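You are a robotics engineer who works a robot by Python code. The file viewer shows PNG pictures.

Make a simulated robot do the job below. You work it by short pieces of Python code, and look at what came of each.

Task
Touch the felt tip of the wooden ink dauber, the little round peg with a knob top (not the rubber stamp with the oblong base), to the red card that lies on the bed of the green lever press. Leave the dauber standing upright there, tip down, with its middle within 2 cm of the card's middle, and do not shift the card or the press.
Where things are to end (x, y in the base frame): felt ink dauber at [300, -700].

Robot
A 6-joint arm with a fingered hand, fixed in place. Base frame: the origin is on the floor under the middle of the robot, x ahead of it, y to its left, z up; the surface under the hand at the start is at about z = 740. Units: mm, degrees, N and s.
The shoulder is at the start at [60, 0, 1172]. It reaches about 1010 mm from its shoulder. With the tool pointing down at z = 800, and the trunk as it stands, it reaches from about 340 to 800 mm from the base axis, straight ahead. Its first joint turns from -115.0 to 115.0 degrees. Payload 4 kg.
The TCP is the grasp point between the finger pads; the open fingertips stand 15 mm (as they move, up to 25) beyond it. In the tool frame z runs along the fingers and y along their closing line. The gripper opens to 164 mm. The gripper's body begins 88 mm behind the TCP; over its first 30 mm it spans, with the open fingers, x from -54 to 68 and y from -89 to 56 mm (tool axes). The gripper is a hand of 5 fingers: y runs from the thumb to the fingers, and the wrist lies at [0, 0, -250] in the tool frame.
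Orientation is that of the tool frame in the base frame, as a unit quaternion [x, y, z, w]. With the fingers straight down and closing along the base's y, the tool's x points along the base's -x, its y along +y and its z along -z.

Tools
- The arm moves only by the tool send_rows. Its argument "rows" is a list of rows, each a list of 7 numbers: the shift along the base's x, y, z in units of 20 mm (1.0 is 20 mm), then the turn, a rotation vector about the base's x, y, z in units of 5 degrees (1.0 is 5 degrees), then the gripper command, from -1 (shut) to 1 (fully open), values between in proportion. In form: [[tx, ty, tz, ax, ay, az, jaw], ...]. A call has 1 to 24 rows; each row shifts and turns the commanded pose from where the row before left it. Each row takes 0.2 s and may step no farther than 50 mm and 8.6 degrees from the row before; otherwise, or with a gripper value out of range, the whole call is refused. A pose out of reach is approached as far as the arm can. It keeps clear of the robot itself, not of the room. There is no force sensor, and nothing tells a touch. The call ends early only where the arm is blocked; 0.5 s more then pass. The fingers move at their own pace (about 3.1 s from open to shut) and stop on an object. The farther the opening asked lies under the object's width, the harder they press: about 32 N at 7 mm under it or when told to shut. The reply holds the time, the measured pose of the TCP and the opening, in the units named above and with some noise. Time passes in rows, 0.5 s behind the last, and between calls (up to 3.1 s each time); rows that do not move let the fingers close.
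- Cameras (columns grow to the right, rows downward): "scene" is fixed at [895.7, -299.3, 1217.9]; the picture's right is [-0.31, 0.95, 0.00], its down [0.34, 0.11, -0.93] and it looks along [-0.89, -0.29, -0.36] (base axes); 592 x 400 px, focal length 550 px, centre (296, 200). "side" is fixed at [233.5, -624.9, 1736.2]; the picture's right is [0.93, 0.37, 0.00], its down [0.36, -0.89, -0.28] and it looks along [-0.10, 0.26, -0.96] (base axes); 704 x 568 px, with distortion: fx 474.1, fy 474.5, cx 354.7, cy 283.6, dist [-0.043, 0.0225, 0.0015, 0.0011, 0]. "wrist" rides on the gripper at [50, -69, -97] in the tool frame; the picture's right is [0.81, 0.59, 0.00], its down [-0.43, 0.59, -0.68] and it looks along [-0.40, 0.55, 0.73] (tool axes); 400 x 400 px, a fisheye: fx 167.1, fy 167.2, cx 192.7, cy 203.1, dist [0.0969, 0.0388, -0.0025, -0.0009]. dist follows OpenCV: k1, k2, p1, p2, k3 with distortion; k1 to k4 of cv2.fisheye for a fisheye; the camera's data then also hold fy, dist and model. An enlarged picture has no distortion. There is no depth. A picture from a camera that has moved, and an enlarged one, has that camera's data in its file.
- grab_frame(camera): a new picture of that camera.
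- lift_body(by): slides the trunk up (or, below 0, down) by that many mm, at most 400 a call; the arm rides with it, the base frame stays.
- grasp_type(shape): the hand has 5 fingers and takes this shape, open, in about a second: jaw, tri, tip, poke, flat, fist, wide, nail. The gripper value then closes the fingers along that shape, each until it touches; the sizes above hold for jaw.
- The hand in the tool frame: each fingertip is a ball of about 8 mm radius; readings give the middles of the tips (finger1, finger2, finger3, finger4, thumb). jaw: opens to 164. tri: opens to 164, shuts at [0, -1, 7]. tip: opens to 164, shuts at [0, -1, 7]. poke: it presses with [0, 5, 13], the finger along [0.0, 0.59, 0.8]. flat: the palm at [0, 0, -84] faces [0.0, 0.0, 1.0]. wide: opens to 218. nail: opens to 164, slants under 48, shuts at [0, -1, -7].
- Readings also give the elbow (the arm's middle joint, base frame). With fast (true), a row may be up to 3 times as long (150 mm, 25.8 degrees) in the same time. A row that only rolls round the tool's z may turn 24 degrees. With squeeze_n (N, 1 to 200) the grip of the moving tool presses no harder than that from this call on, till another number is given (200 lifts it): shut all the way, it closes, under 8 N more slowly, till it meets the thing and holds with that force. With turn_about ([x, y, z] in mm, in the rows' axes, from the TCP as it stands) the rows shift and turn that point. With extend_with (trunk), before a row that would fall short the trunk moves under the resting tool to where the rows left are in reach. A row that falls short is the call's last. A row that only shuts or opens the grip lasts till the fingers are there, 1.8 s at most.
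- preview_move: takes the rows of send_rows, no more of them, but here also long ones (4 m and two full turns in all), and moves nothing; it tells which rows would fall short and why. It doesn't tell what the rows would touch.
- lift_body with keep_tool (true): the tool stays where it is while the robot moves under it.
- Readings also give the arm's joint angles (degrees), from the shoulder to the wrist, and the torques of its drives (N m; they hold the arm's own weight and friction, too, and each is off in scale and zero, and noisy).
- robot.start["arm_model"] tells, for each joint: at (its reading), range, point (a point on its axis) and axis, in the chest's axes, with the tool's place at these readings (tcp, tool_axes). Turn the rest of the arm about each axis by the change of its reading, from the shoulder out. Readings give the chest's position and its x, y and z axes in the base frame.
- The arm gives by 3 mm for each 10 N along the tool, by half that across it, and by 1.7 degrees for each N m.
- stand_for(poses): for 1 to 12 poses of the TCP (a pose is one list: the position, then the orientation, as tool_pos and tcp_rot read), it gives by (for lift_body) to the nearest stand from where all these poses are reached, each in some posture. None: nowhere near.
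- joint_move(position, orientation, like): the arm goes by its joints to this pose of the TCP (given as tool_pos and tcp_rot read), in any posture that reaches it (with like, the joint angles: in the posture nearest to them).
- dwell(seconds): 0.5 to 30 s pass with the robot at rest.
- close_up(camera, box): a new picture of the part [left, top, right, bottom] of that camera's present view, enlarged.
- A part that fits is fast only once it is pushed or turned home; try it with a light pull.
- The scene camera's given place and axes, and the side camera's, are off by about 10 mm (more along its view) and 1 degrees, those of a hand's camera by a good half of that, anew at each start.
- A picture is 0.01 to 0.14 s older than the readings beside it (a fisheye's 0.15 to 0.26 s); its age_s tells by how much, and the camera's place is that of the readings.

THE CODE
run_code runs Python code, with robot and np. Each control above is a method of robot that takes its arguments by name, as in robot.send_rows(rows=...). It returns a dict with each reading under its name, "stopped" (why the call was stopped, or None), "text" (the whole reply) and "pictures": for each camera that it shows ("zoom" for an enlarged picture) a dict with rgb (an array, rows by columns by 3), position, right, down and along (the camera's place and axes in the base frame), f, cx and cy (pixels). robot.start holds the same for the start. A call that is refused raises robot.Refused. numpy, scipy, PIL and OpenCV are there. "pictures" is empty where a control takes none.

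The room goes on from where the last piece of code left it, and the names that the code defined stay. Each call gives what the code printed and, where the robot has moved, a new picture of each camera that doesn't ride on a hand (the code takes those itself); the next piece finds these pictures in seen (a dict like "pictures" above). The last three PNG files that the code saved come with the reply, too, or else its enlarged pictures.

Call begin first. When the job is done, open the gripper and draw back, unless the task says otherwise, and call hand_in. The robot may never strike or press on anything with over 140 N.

Request:
begin()

```text
The code runs in /workdir/runs/start0.
t: 0.0
tool_pos: [-80.9, -444.0, 1006.3]
tcp_rot: [0.0, 1.0, 0.0, -0.001]
opening: 164.1
shape: jaw
fingertips: [[84.9, -27.3, 7.1], [53.1, 72.7, 7.0], [-52.8, 73.6, 6.7], [-84.9, -27.8, 6.7], [0.3, -90.3, 6.5]]
joint angles: [107.6, 16.5, 0.0, 115.4, 0.0, 48.1, 162.4]
joint torques: [1.94, -17.39, 1.22, -6.61, -0.21, 0.03, -0.29]
elbow: [16.8, -130.1, 1497.7]
trunk travel left (down, up): [-700.0, 290.0]
chest position: [-1.7, 0.2, 1171.2]
chest axes: [[1.0, 0.0002, 0.0008], [-0.0002, 1.0, 0.0007], [-0.0008, -0.0007, 1.0]]
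at 0 s; pictures: scene, side
```

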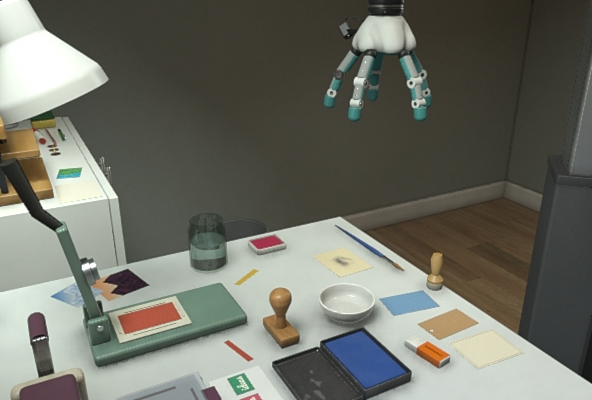

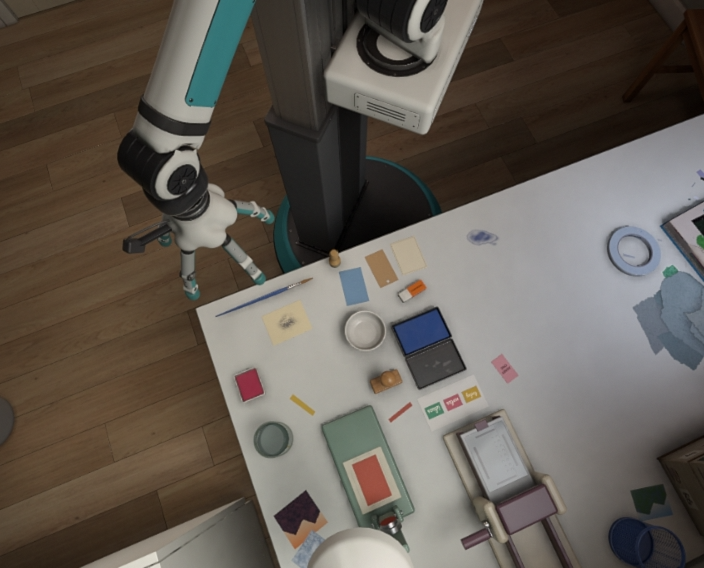

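```python
import numpy as np, cv2
from PIL import Image
print(robot.start.keys())
for k,v in robot.start['pictures'].items():
    print(k,{a:b for a,b in v.items() if a!='rgb'})
print(robot.start['arm_model'])
def save(p,n,s=1):
    im=Image.fromarray(p['rgb'])
    if s!=1: im=im.resize((int(im.width*s),int(im.height*s)),Image.LANCZOS)
    im.save(n)
a=robot.close_up(camera='scene',box=[390,230,490,310])
b=robot.close_up(camera='scene',box=[0,150,270,380])
c=robot.close_up(camera='side',box=[280,390,460,568])
za=a['pictures']['zoom'];zb=b['pictures']['zoom'];zc=c['pictures']['zoom']
for z in (za,zb,zc): print({a:b for a,b in z.items() if a!='rgb'},z['rgb'].shape)
save(za,'a.png');save(zb,'b.png');save(zc,'c.png')
```

```text
dict_keys(['stopped', 'text', 't', 'tool_pos', 'tcp_rot', 'opening', 'shape', 'fingertips', 'joint angles', 'joint torques', 'elbow', 'trunk travel left (down, up)', 'chest position', 'chest axes', 'pictures', 'arm_model'])
scene {'position': array([ 895.7, -299.3, 1217.9]), 'right': array([-0.3081,  0.9514,  0.    ]), 'down': array([ 0.3446,  0.1116, -0.9321]), 'along': array([-0.8868, -0.2872, -0.3622]), 'f': 549.5, 'cx': 296.0, 'cy': 200.0, 'age_s': 0.101}
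wrist {'position': array([-132.3, -511.7, 1104.5]), 'right': array([-8.096e-01,  5.870e-01, -3.000e-04]), 'down': array([0.4311, 0.595 , 0.6782]), 'along': array([ 0.3983,  0.549 , -0.7348]), 'f': 167.1, 'cx': 192.7, 'cy': 203.1, 'fy': 167.2, 'dist': array([ 0.0969,  0.0388, -0.0025, -0.0009]), 'model': 'fisheye', 'age_s': 0.222}
side {'position': array([ 233.5, -624.9, 1736.2]), 'right': array([0.9281, 0.3723, 0.    ]), 'down': array([ 0.3573, -0.8907, -0.2811]), 'along': array([-0.1046,  0.2609, -0.9597]), 'f': 474.1, 'cx': 354.7, 'cy': 283.6, 'fy': 474.5, 'dist': array([-0.043 ,  0.0225,  0.0015,  0.0011,  0.    ]), 'model': 'radial', 'age_s': 0.118}
{'at': [107.56, 16.51, 0.0, 115.41, 0.0, 48.08, 162.44], 'range': [[-112.0, 112.0], [-18.0, 155.0], [0.0, 0.0], [2.0, 147.0], [-164.0, 164.0], [-81.0, 81.0], [-172.0, 172.0]], 'point': [[60.9, 0.7, -99.7], [60.9, 0.8, 0.3], [52.0, -27.8, 101.8], [19.7, -130.1, 327.6], [-17.2, -246.8, 270.2], [-79.1, -441.9, 86.8], [-79.1, -442.0, 16.8]], 'axis': [[-0.0008, -0.0007, -1.0], [0.9534, -0.3016, -0.0006], [0.0, 0.0, 0.0], [0.9534, -0.3016, -0.0006], [-0.225, -0.7099, -0.6673], [0.9534, -0.3016, -0.0006], [-0.0009, -0.0007, -1.0]], 'slides': [False, False, False, False, False, False, False], 'tcp': [-79.3, -442.1, -163.2], 'tool_axes': [[-1.0, -0.0002, 0.0009], [-0.0002, 1.0, -0.0007], [-0.0009, -0.0007, -1.0]]}
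{'position': array([ 895.7, -299.3, 1217.9]), 'right': array([-0.3081,  0.9514,  0.    ]), 'down': array([ 0.3446,  0.1116, -0.9321]), 'along': array([-0.8868, -0.2872, -0.3622]), 'f': 2747.5, 'cx': -424.0, 'cy': -150.0, 'age_s': 0.101} (400, 592, 3)
{'position': array([ 895.7, -299.3, 1217.9]), 'right': array([-0.3081,  0.9514,  0.    ]), 'down': array([ 0.3446,  0.1116, -0.9321]), 'along': array([-0.8868, -0.2872, -0.3622]), 'f': 955.6, 'cx': 514.8, 'cy': 87.0, 'age_s': 0.101} (400, 592, 3)
{'position': array([ 233.5, -624.9, 1736.2]), 'right': array([0.9281, 0.3723, 0.    ]), 'down': array([ 0.3573, -0.8907, -0.2811]), 'along': array([-0.1046,  0.2609, -0.9597]), 'f': 1492.4, 'cx': 303.9, 'cy': -335.1, 'age_s': 0.118} (570, 704, 3)
at 0 s; pictures: a.png, b.png, c.png
```

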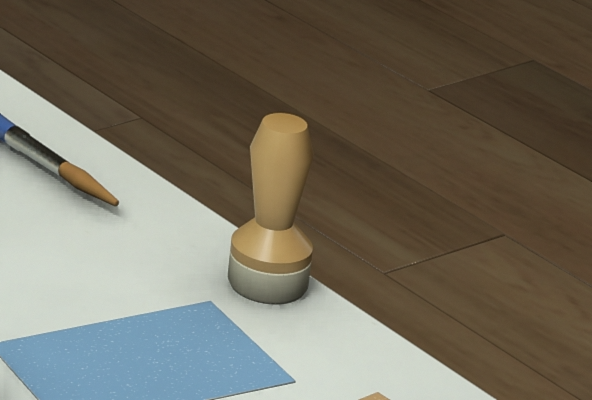

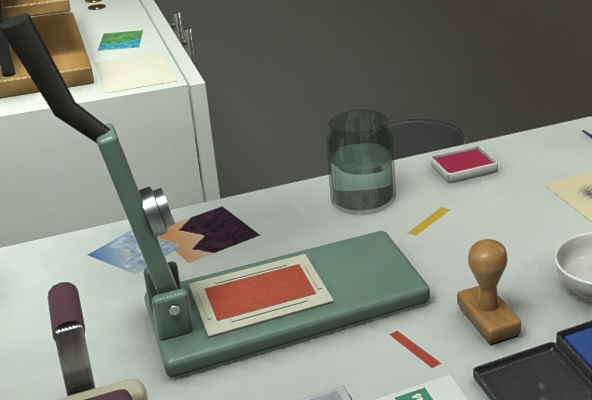

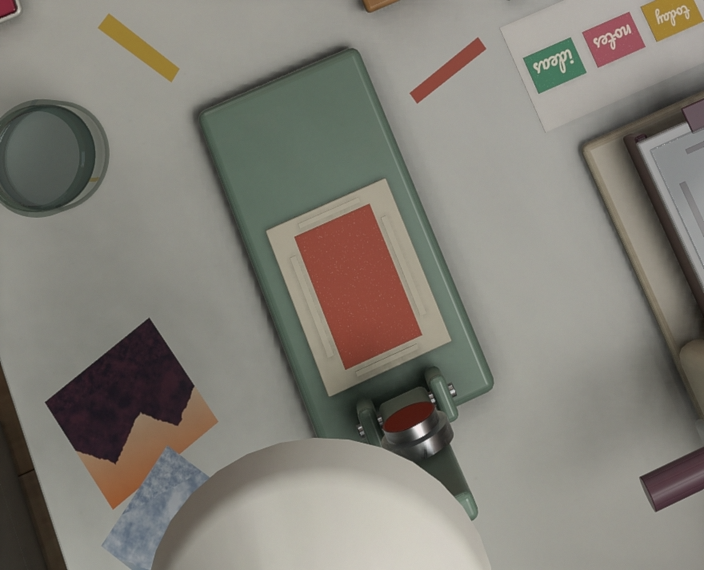

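```python
from scipy.spatial.transform import Rotation as Rot
def Kd(p):
    return np.array([[p['f'],0,p['cx']],[0,p.get('fy',p['f']),p['cy']],[0,0,1.]])
def Rc(p):
    R=np.array([p['right'],p['down'],p['along']]).T
    u,s,vt=np.linalg.svd(R); return u@vt
def ray(p,uv):
    uv=np.array(uv,float).reshape(1,1,2)
    m=p.get('model')
    if m=='fisheye': n=cv2.fisheye.undistortPoints(uv,Kd(p),np.array(p['dist']))[0,0]
    elif m=='radial': n=cv2.undistortPoints(uv,Kd(p),np.array(p['dist']))[0,0]
    else: n=(uv[0,0]-[p['cx'],p['cy']])/p['f']
    d=Rc(p)@np.array([n[0],n[1],1.]); return np.array(p['position']),d/np.linalg.norm(d)
def proj(p,X):
    X=np.atleast_2d(X).astype(float); c=(X-p['position'])@Rc(p)
    m=p.get('model')
    if m=='fisheye': return cv2.fisheye.projectPoints(c.reshape(-1,1,3),np.zeros(3),np.zeros(3),Kd(p),np.array(p['dist']))[0].reshape(-1,2)
    d=np.array(p['dist']) if m=='radial' else np.zeros(5)
    return cv2.projectPoints(c,np.zeros(3),np.zeros(3),Kd(p),d)[0].reshape(-1,2)
def tri(*obs):
    A=np.zeros((3,3));b=np.zeros(3);rs=[]
    for p,uv in obs:
        o,d=ray(p,uv);M=np.eye(3)-np.outer(d,d);A+=M;b+=M@o;rs.append((o,M))
    X=np.linalg.solve(A,b)
    return X.round(1),[round(float(np.linalg.norm(M@(X-o))),1) for o,M in rs]
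def onz(p,uv,z):
    o,d=ray(p,uv);return (o+d*(z-o[2])/d[2]).round(1)
S0=robot.start['pictures']
sc,sd=S0['scene'],S0['side']
# card corners
cs=[(204,290),(300,264),(315,294),(216,321)]
cd=[(345,370),(295,237),(370,204),(422,337)]
for a,b in zip(cs,cd): print('card',tri((zb,a),(zc,b)))
print('blue card',tri((sc,(423,290)),(sd,(340,271))),tri((sc,(439,306)),(sd,(361,267))))
print('corner',tri((sc,(340,217)),(sd,(196,308))))
print('lever green end',tri((zb,(108,130)),(zc,(470,512))))
d=robot.close_up(camera='side',box=[300,230,380,310]);zd=d['pictures']['zoom'];save(zd,'a.png')
save(S0['wrist'],'b.png',2)
e=robot.close_up(camera='scene',box=[0,0,300,260]);ze=e['pictures']['zoom'];save(ze,'c.png')
```

```text
card (array([ 315.3, -761.1,  763. ]), [3.4, 3.4])
card (array([ 259.1, -702.2,  766.8]), [2.4, 2.4])
card (array([ 294.7, -667.7,  765.2]), [2.5, 2.5])
card (array([ 351. , -726.2,  763.1]), [2.4, 2.4])
blue card (array([  86.3, -343.5,  755.5]), [0.2, 0.2]) (array([ 124.7, -316.1,  753.2]), [1.4, 1.4])
corner (array([-164.6, -539.2,  759.1]), [4.4, 4.4])
lever green end (array([ 379.9, -773.2,  936.5]), [3.8, 3.8])
at 0 s; pictures: a.png, b.png, c.png
```

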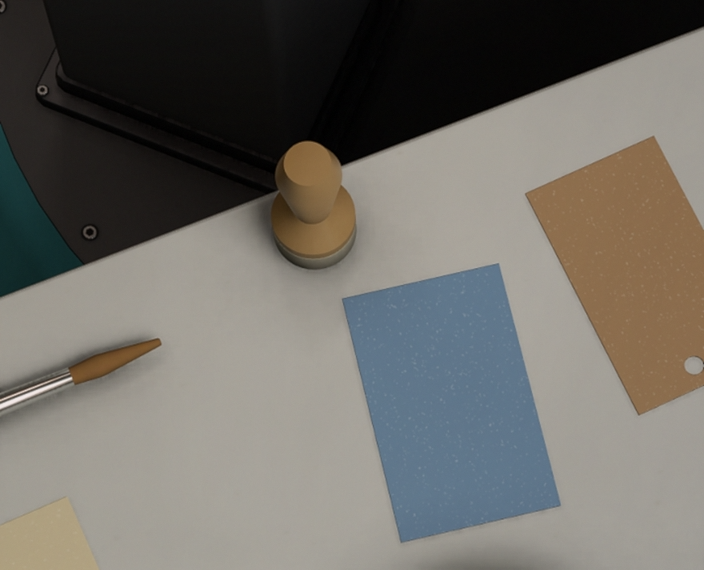

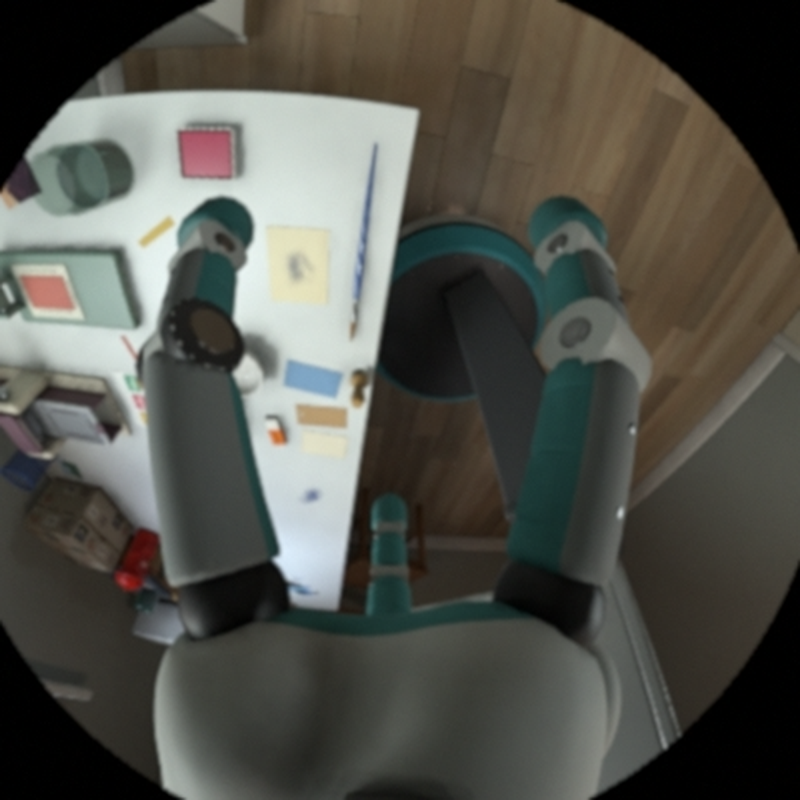

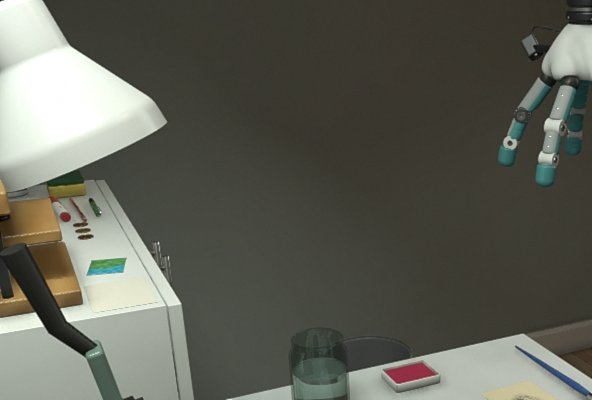

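```python
print('dauber top',tri((za,(285,123)),(zd,(306,163))))
def tipsW(r):
    R=Rot.from_quat(r['tcp_rot']).as_matrix();return np.array(r['tool_pos'])+np.array(r['fingertips'])@R.T
def zoom(cam,box): return robot.close_up(camera=cam,box=[int(round(x)) for x in box])['pictures']['zoom']
def zoom_at(cam,X,w):
    p=S0[cam];u,v=proj(p,X)[0];H,W=p['rgb'].shape[:2];h=w*H/W
    l=min(max(u-w/2,0),W-w);t=min(max(v-h/2,0),H-h)
    return zoom(cam,[l,t,l+w,t+h])
def mark(p,X,n,rad=None,s=1):
    im=p['rgb'].copy()
    if s!=1: im=cv2.resize(im,None,fx=s,fy=s,interpolation=cv2.INTER_CUBIC)
    for x,uv in zip(np.atleast_2d(X),proj(p,X)):
        r=3 if rad is None else rad*p['f']*s/((x-p['position'])@p['along'])
        cv2.circle(im,tuple(int(round(((k+.5)*s-.5)*16)) for k in uv),int(r*16),(255,0,0),1,cv2.LINE_AA,4)
    Image.fromarray(im).save(n)
r0=robot.start
T0=tipsW(r0);print(T0.round(1))
h0s=zoom_at('scene',T0.mean(0),140);h0d=zoom_at('side',T0.mean(0),150)
mark(h0s,T0,'a.png',8,2);mark(h0d,T0,'b.png',8,2)
print(proj(h0s,T0)*2,proj(h0d,T0)*2)
```

```text
dauber top (array([  67.3, -327.5,  813.2]), [1.1, 1.1])
[[-165.8 -471.3  999.4]
 [-134.  -371.3  999.4]
 [ -28.1 -370.4  999.5]
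 [   4.  -471.8  999.4]
 [ -81.2 -534.3  999.8]]
[[532.23881912 314.55705318]
 [963.65775899 371.61482085]
 [919.96387308 481.40442746]
 [381.5620814  480.87909078]
 [177.62530026 369.8384751 ]] [[ 219.60259473  543.68408261]
 [ 628.64734362  135.39707269]
 [1150.1305611   326.86314149]
 [1073.63453624  881.5477767 ]
 [ 477.10083706 1025.12226862]]
at 0 s; pictures: a.png, b.png
```

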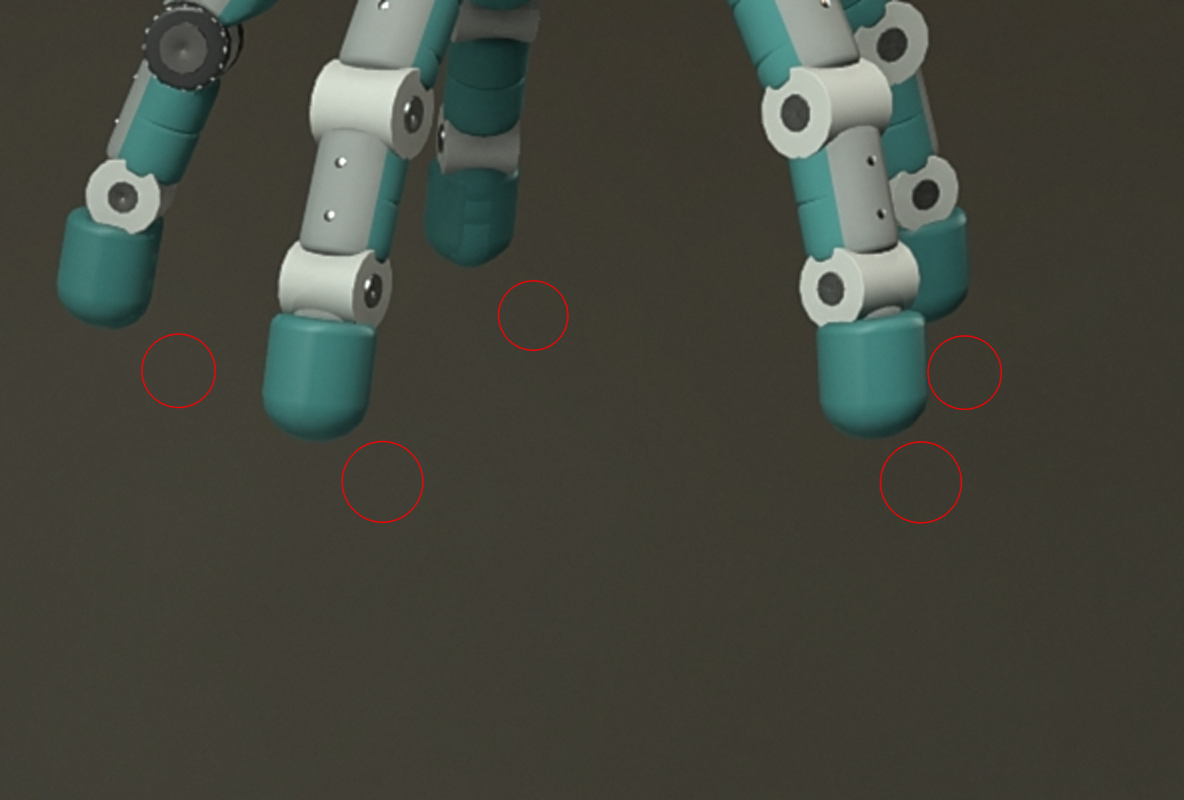

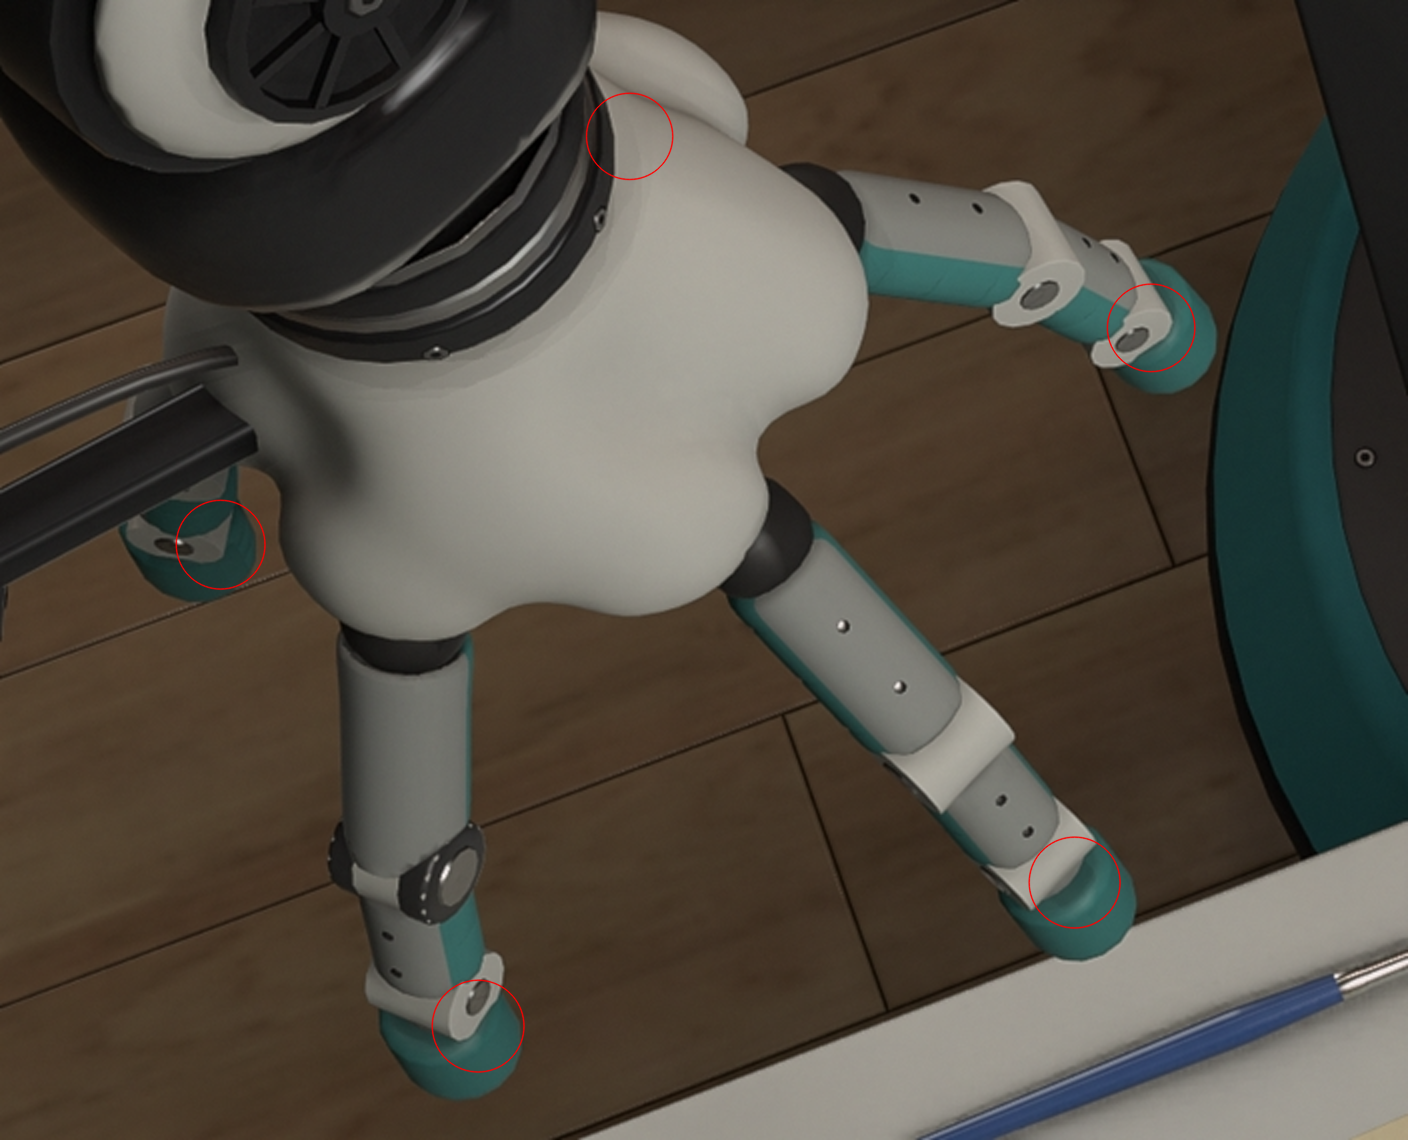

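```python
cur={'p':np.array(r0['tool_pos'],float),'R':Rot.from_quat(r0['tcp_rot']),'jaw':1.0}
def Rtool(az,tilt=0):
    # tool y toward azimuth az; fingers lean by tilt toward az
    a=np.radians(az);t=np.radians(tilt);h=np.array([np.cos(a),np.sin(a),0]);up=np.array([0,0,1.])
    z=-up*np.cos(t)+h*np.sin(t);y=h*np.cos(t)+up*np.sin(t);x=np.cross(y,z)
    return Rot.from_matrix(np.array([x,y,z]).T)
def mkrows(p,R,jaw,step=25,astep=6,rv=None):
    dp=np.array(p,float)-cur['p']
    if rv is None: rv=(R*cur['R'].inv()).as_rotvec(degrees=True)
    n=int(max(1,np.ceil(np.linalg.norm(dp)/step),np.ceil(np.linalg.norm(rv)/astep)))
    return [[float(x) for x in list(dp/n/20)+list(np.array(rv)/n/5)+[jaw]]]*n
def show(r):
    print({k:r[k] for k in ('stopped','t','tool_pos','tcp_rot','opening','joint angles','joint torques','chest position') if k in r})
def goto(p=None,R=None,jaw=None,step=25,astep=6,rv=None,quiet=False,**kw):
    global last
    p=cur['p'] if p is None else np.array(p,float);R=cur['R'] if R is None else R;jaw=cur['jaw'] if jaw is None else jaw
    rows=mkrows(p,R,jaw,step,astep,rv)
    for i in range(0,len(rows),24):
        r=robot.send_rows(rows=rows[i:i+24],**kw);last=r
        if r['stopped']:
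            print('STOPPED',r['text']);cur.update(p=np.array(r['tool_pos'],float),R=Rot.from_quat(r['tcp_rot']),jaw=jaw);return r
    cur.update(p=p,R=R,jaw=jaw)
    if not quiet: show(r)
    return r
rows=mkrows([60,-470,960],None,1.0,step=1000,astep=1000,rv=[0,0,200])
print(robot.preview_move(rows=rows)['text'])
for az,t in [(-90,0),(-90,15),(-46,15),(-46,20),(0,20),(-20,20),(-70,20)]:
    print(az,t,robot.stand_for(poses=[[65,-330,795]+list(map(float,Rtool(az,t).as_quat())),[65,-330,900]+list(map(float,Rtool(az,t).as_quat())),[300,-700,810]+list(map(float,Rtool(-46,t).as_quat()))])['text'])
```

```text
every row is in reach
fingertips at the last pose, as now bent (base frame): [[131.0, -413.0, 955.0], [136.0, -519.0, 955.0], [36.0, -556.0, 955.0], [-29.0, -472.0, 955.0], [30.0, -384.0, 955.0]]
-90 0 by: None
-90 15 by: 100.0
-46 15 by: 100.0
-46 20 by: 100.0
0 20 by: -100.0
-20 20 by: -100.0
-70 20 by: None
at 0 s; pictures: scene, side
```

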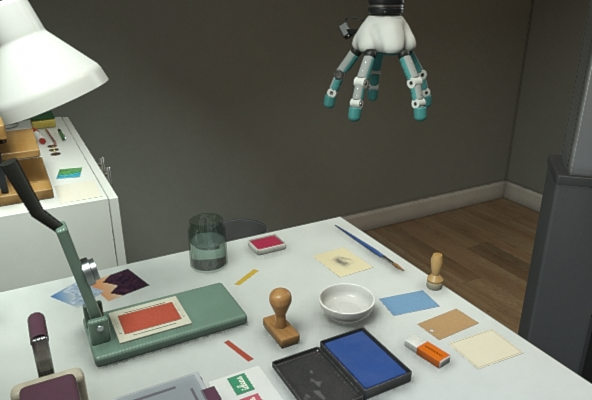

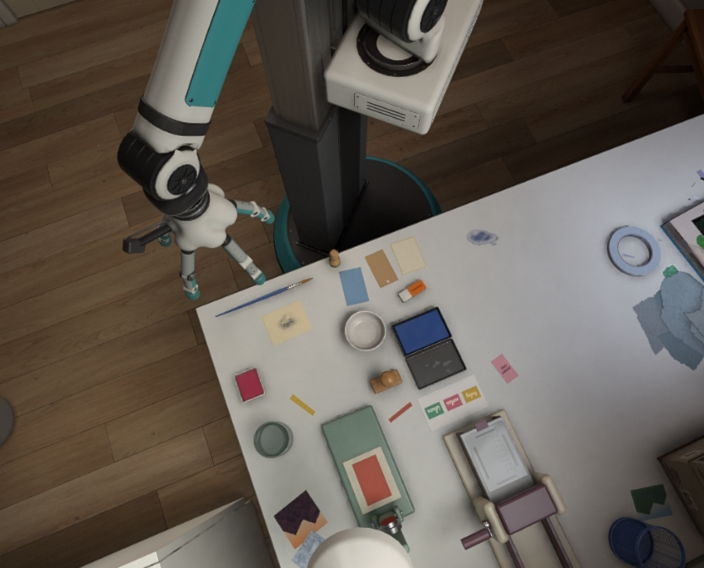

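```python
r=goto([60,-470,930],Rtool(-70),rv=[0,0,200],astep=8)
def state(n=3):
    rs=[robot.dwell(seconds=0.5) for i in range(n)]
    o=dict(rs[-1]);o['tool_pos']=np.mean([x['tool_pos'] for x in rs],0);o['fingertips']=np.mean([x['fingertips'] for x in rs],0)
    o['tcp_rot']=Rot.from_quat([x['tcp_rot'] for x in rs]).mean().as_quat();return o
def wrist(): return robot.grab_frame(camera='wrist')['pictures']['wrist']
r1=state();T1=tipsW(r1);print(T1.round(1))
h1s=zoom_at('scene',T1.mean(0)+[0,-15,20],160);h1d=zoom_at('side',T1.mean(0),150);w1=wrist()
mark(h1s,T1,'a.png',8,2);mark(h1d,T1,'b.png',8,2);save(w1,'c.png',2.5)
print(proj(h1s,T1)*2,proj(h1d,T1)*2)
```

```text
{'stopped': None, 't': 6.5, 'tool_pos': [61.2, -468.3, 928.8], 'tcp_rot': [0.985, 0.175, -0.001, -0.002], 'opening': 164.1, 'joint angles': [89.8, 25.5, 0.0, 116.3, -0.2, 38.3, -19.9], 'joint torques': [2.1, -19.11, 1.22, -5.5, -0.15, 0.2, -0.32], 'chest position': [0.1, -1.1, 1172.1]}
[[ 131.  -412.7  922.1]
 [ 135.4 -517.5  921.8]
 [  36.2 -554.7  922. ]
 [ -28.7 -470.4  922.4]
 [  29.9 -382.5  922.9]]
[[ 847.44101705  628.9709122 ]
 [ 344.82199177  581.77240245]
 [ 311.13914787  422.11378976]
 [ 721.87098374  374.22262434]
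 [1059.62231555  484.68105749]] [[1161.20659642  447.13223737]
 [ 969.44359262  961.2424427 ]
 [ 397.82554874  947.81265315]
 [ 275.56738225  417.14827459]
 [ 740.14985381  122.97243173]]
at 8 s; pictures: scene, side, a.png, b.png, c.png
```

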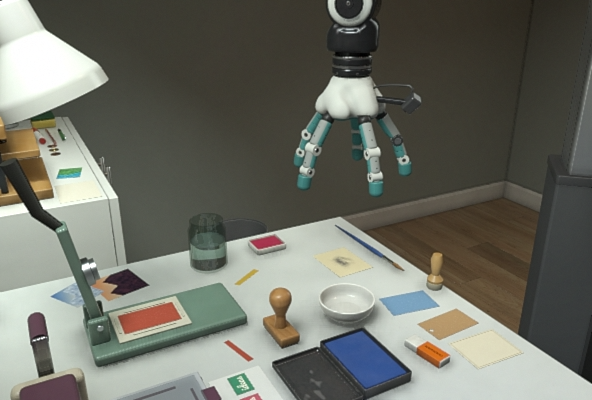

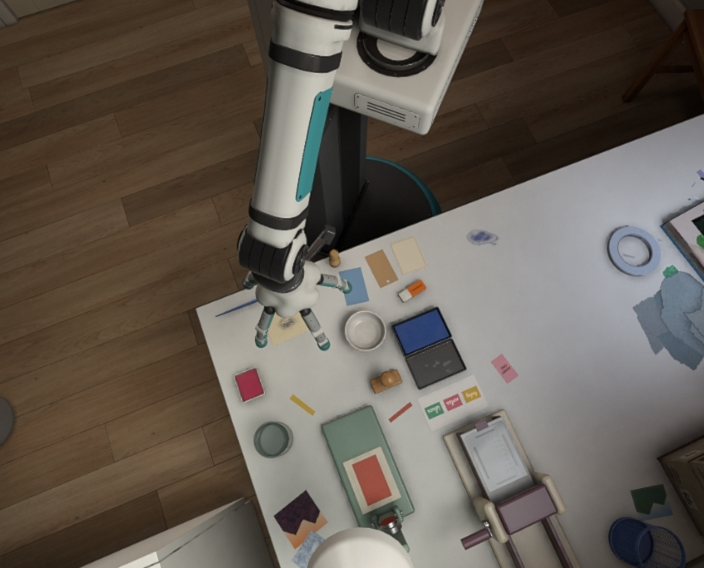

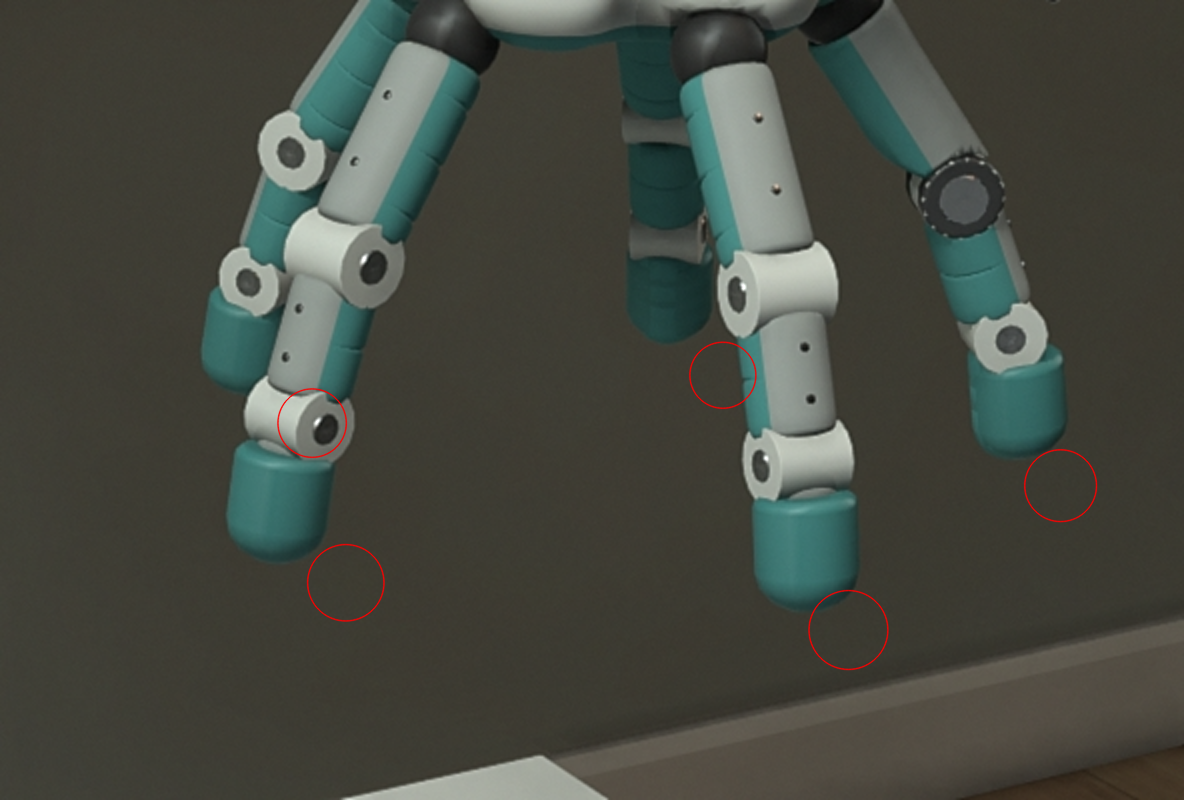

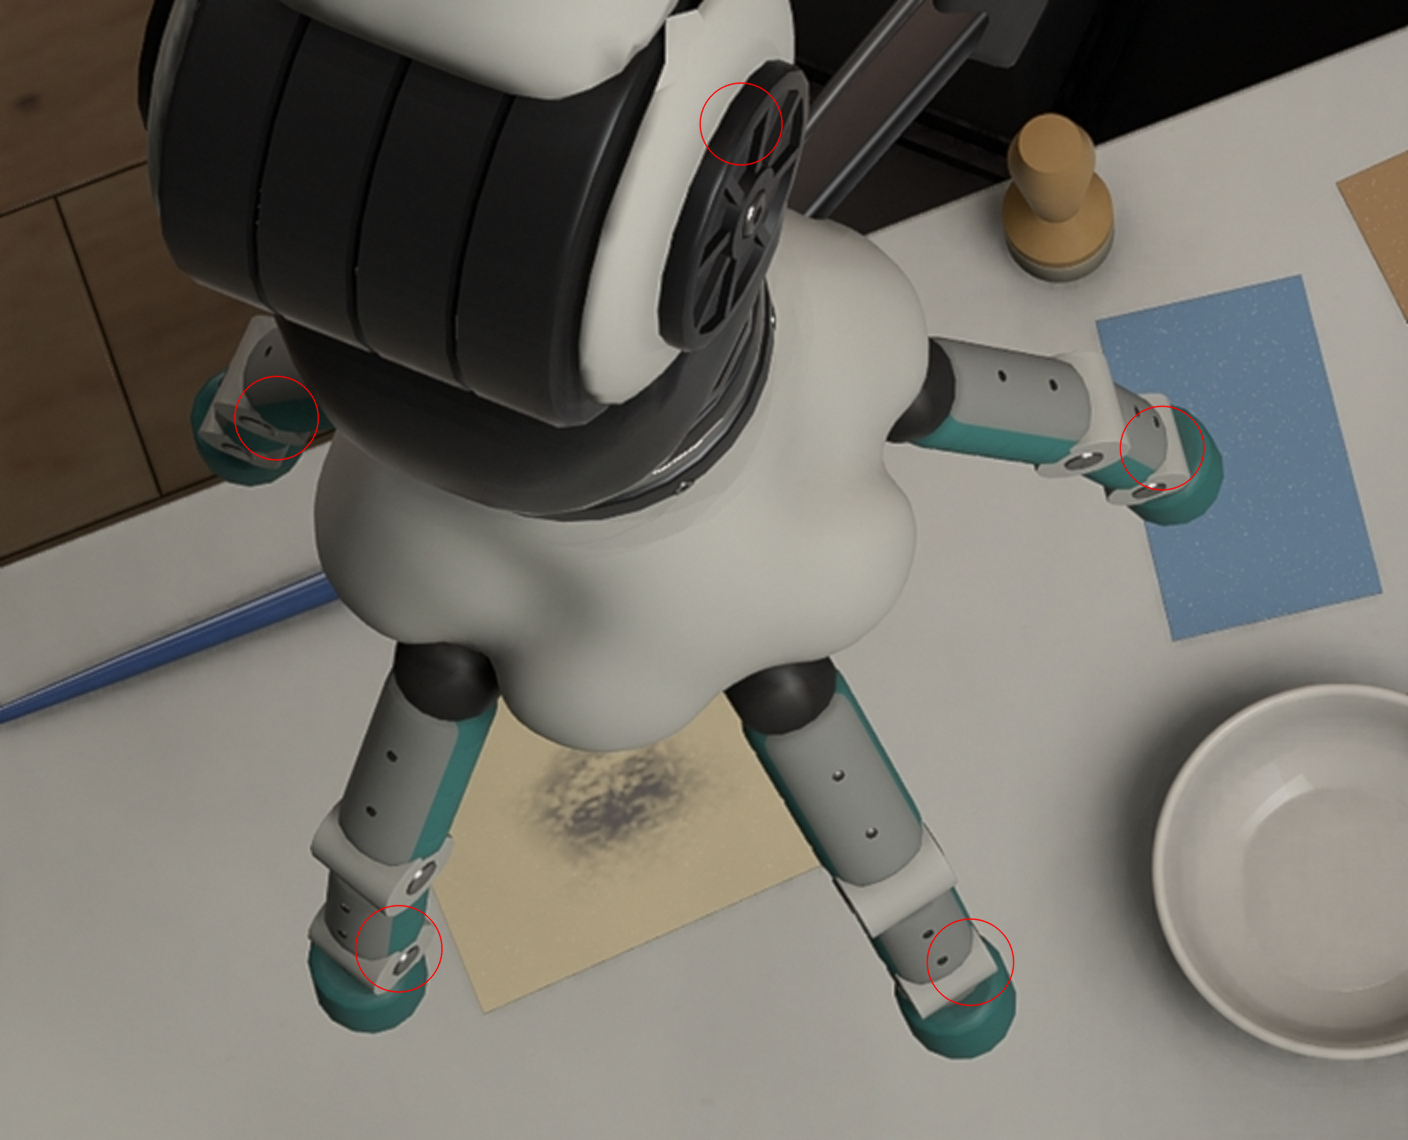

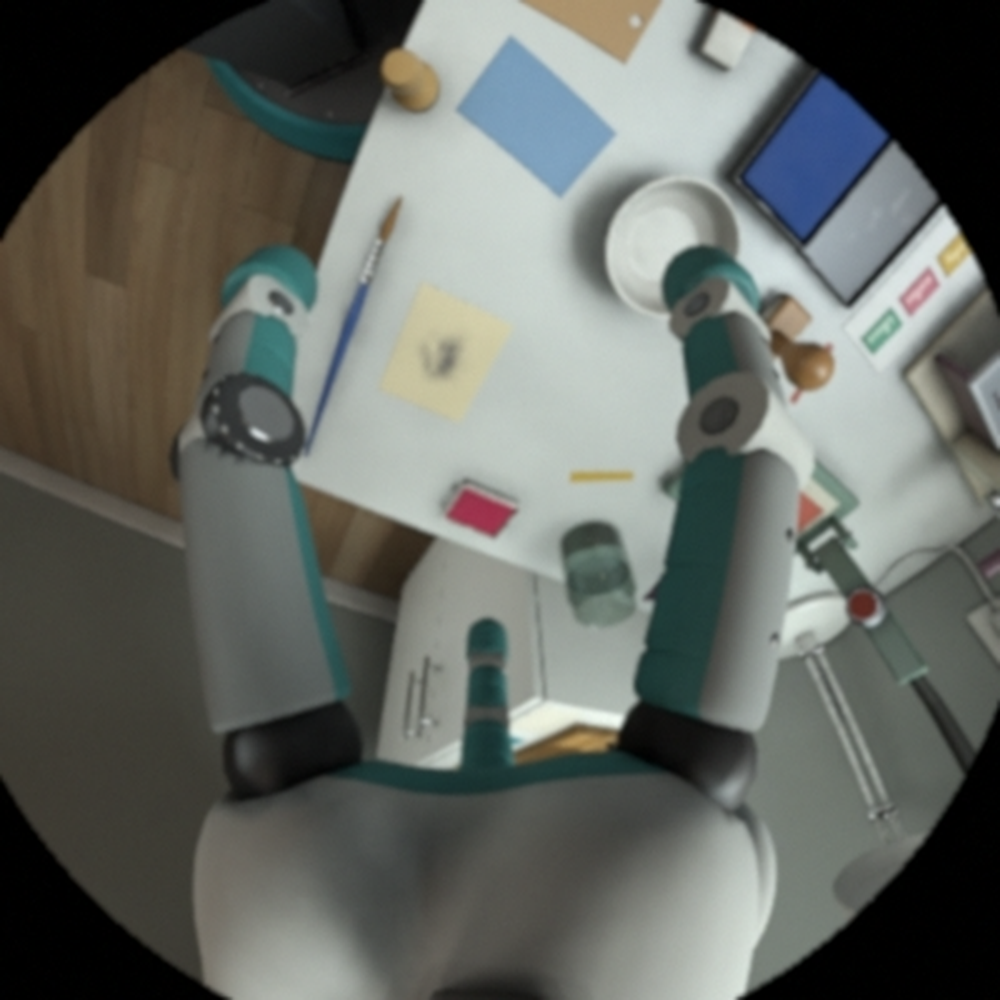

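```python
r=goto([200,-550,880],Rtool(-46))
r2=state();T2=tipsW(r2);print(T2.round(1))
h2s=zoom_at('scene',T2.mean(0)+[0,-15,20],190);h2d=zoom_at('side',T2.mean(0),150);w2=wrist()
mark(h2s,T2,'a.png',8,2);mark(h2d,T2,'b.png',8,2);save(w2,'c.png',2.5)
print(proj(h2s,T2)*2,proj(h2d,T2)*2)
```

```text
{'stopped': None, 't': 10.5, 'tool_pos': [200.3, -546.9, 881.7], 'tcp_rot': [0.927, 0.374, 0.0, 0.0], 'opening': 164.1, 'joint angles': [75.8, 41.9, 0.0, 96.5, 0.0, 41.4, -29.8], 'joint torques': [2.06, -24.38, 1.07, -5.84, -0.11, 0.19, -0.34], 'chest position': [0.7, -1.9, 1171.7]}
[[ 242.6 -468.3  874.6]
 [ 289.1 -562.4  874.7]
 [ 213.4 -636.5  875. ]
 [ 119.9 -585.8  875. ]
 [ 137.9 -481.7  875.2]]
[[925.66876097 609.32574157]
 [447.39631153 641.2251334 ]
 [283.04304536 457.34597883]
 [613.13065996 340.85240935]
 [983.61324925 416.20271453]] [[1051.96675962  268.99724201]
 [1107.00993658  819.18433885]
 [ 587.84297903 1043.58411237]
 [ 236.84652538  597.58417285]
 [ 531.64300885  134.57702336]]
at 12 s; pictures: scene, side, a.png, b.png, c.png
```

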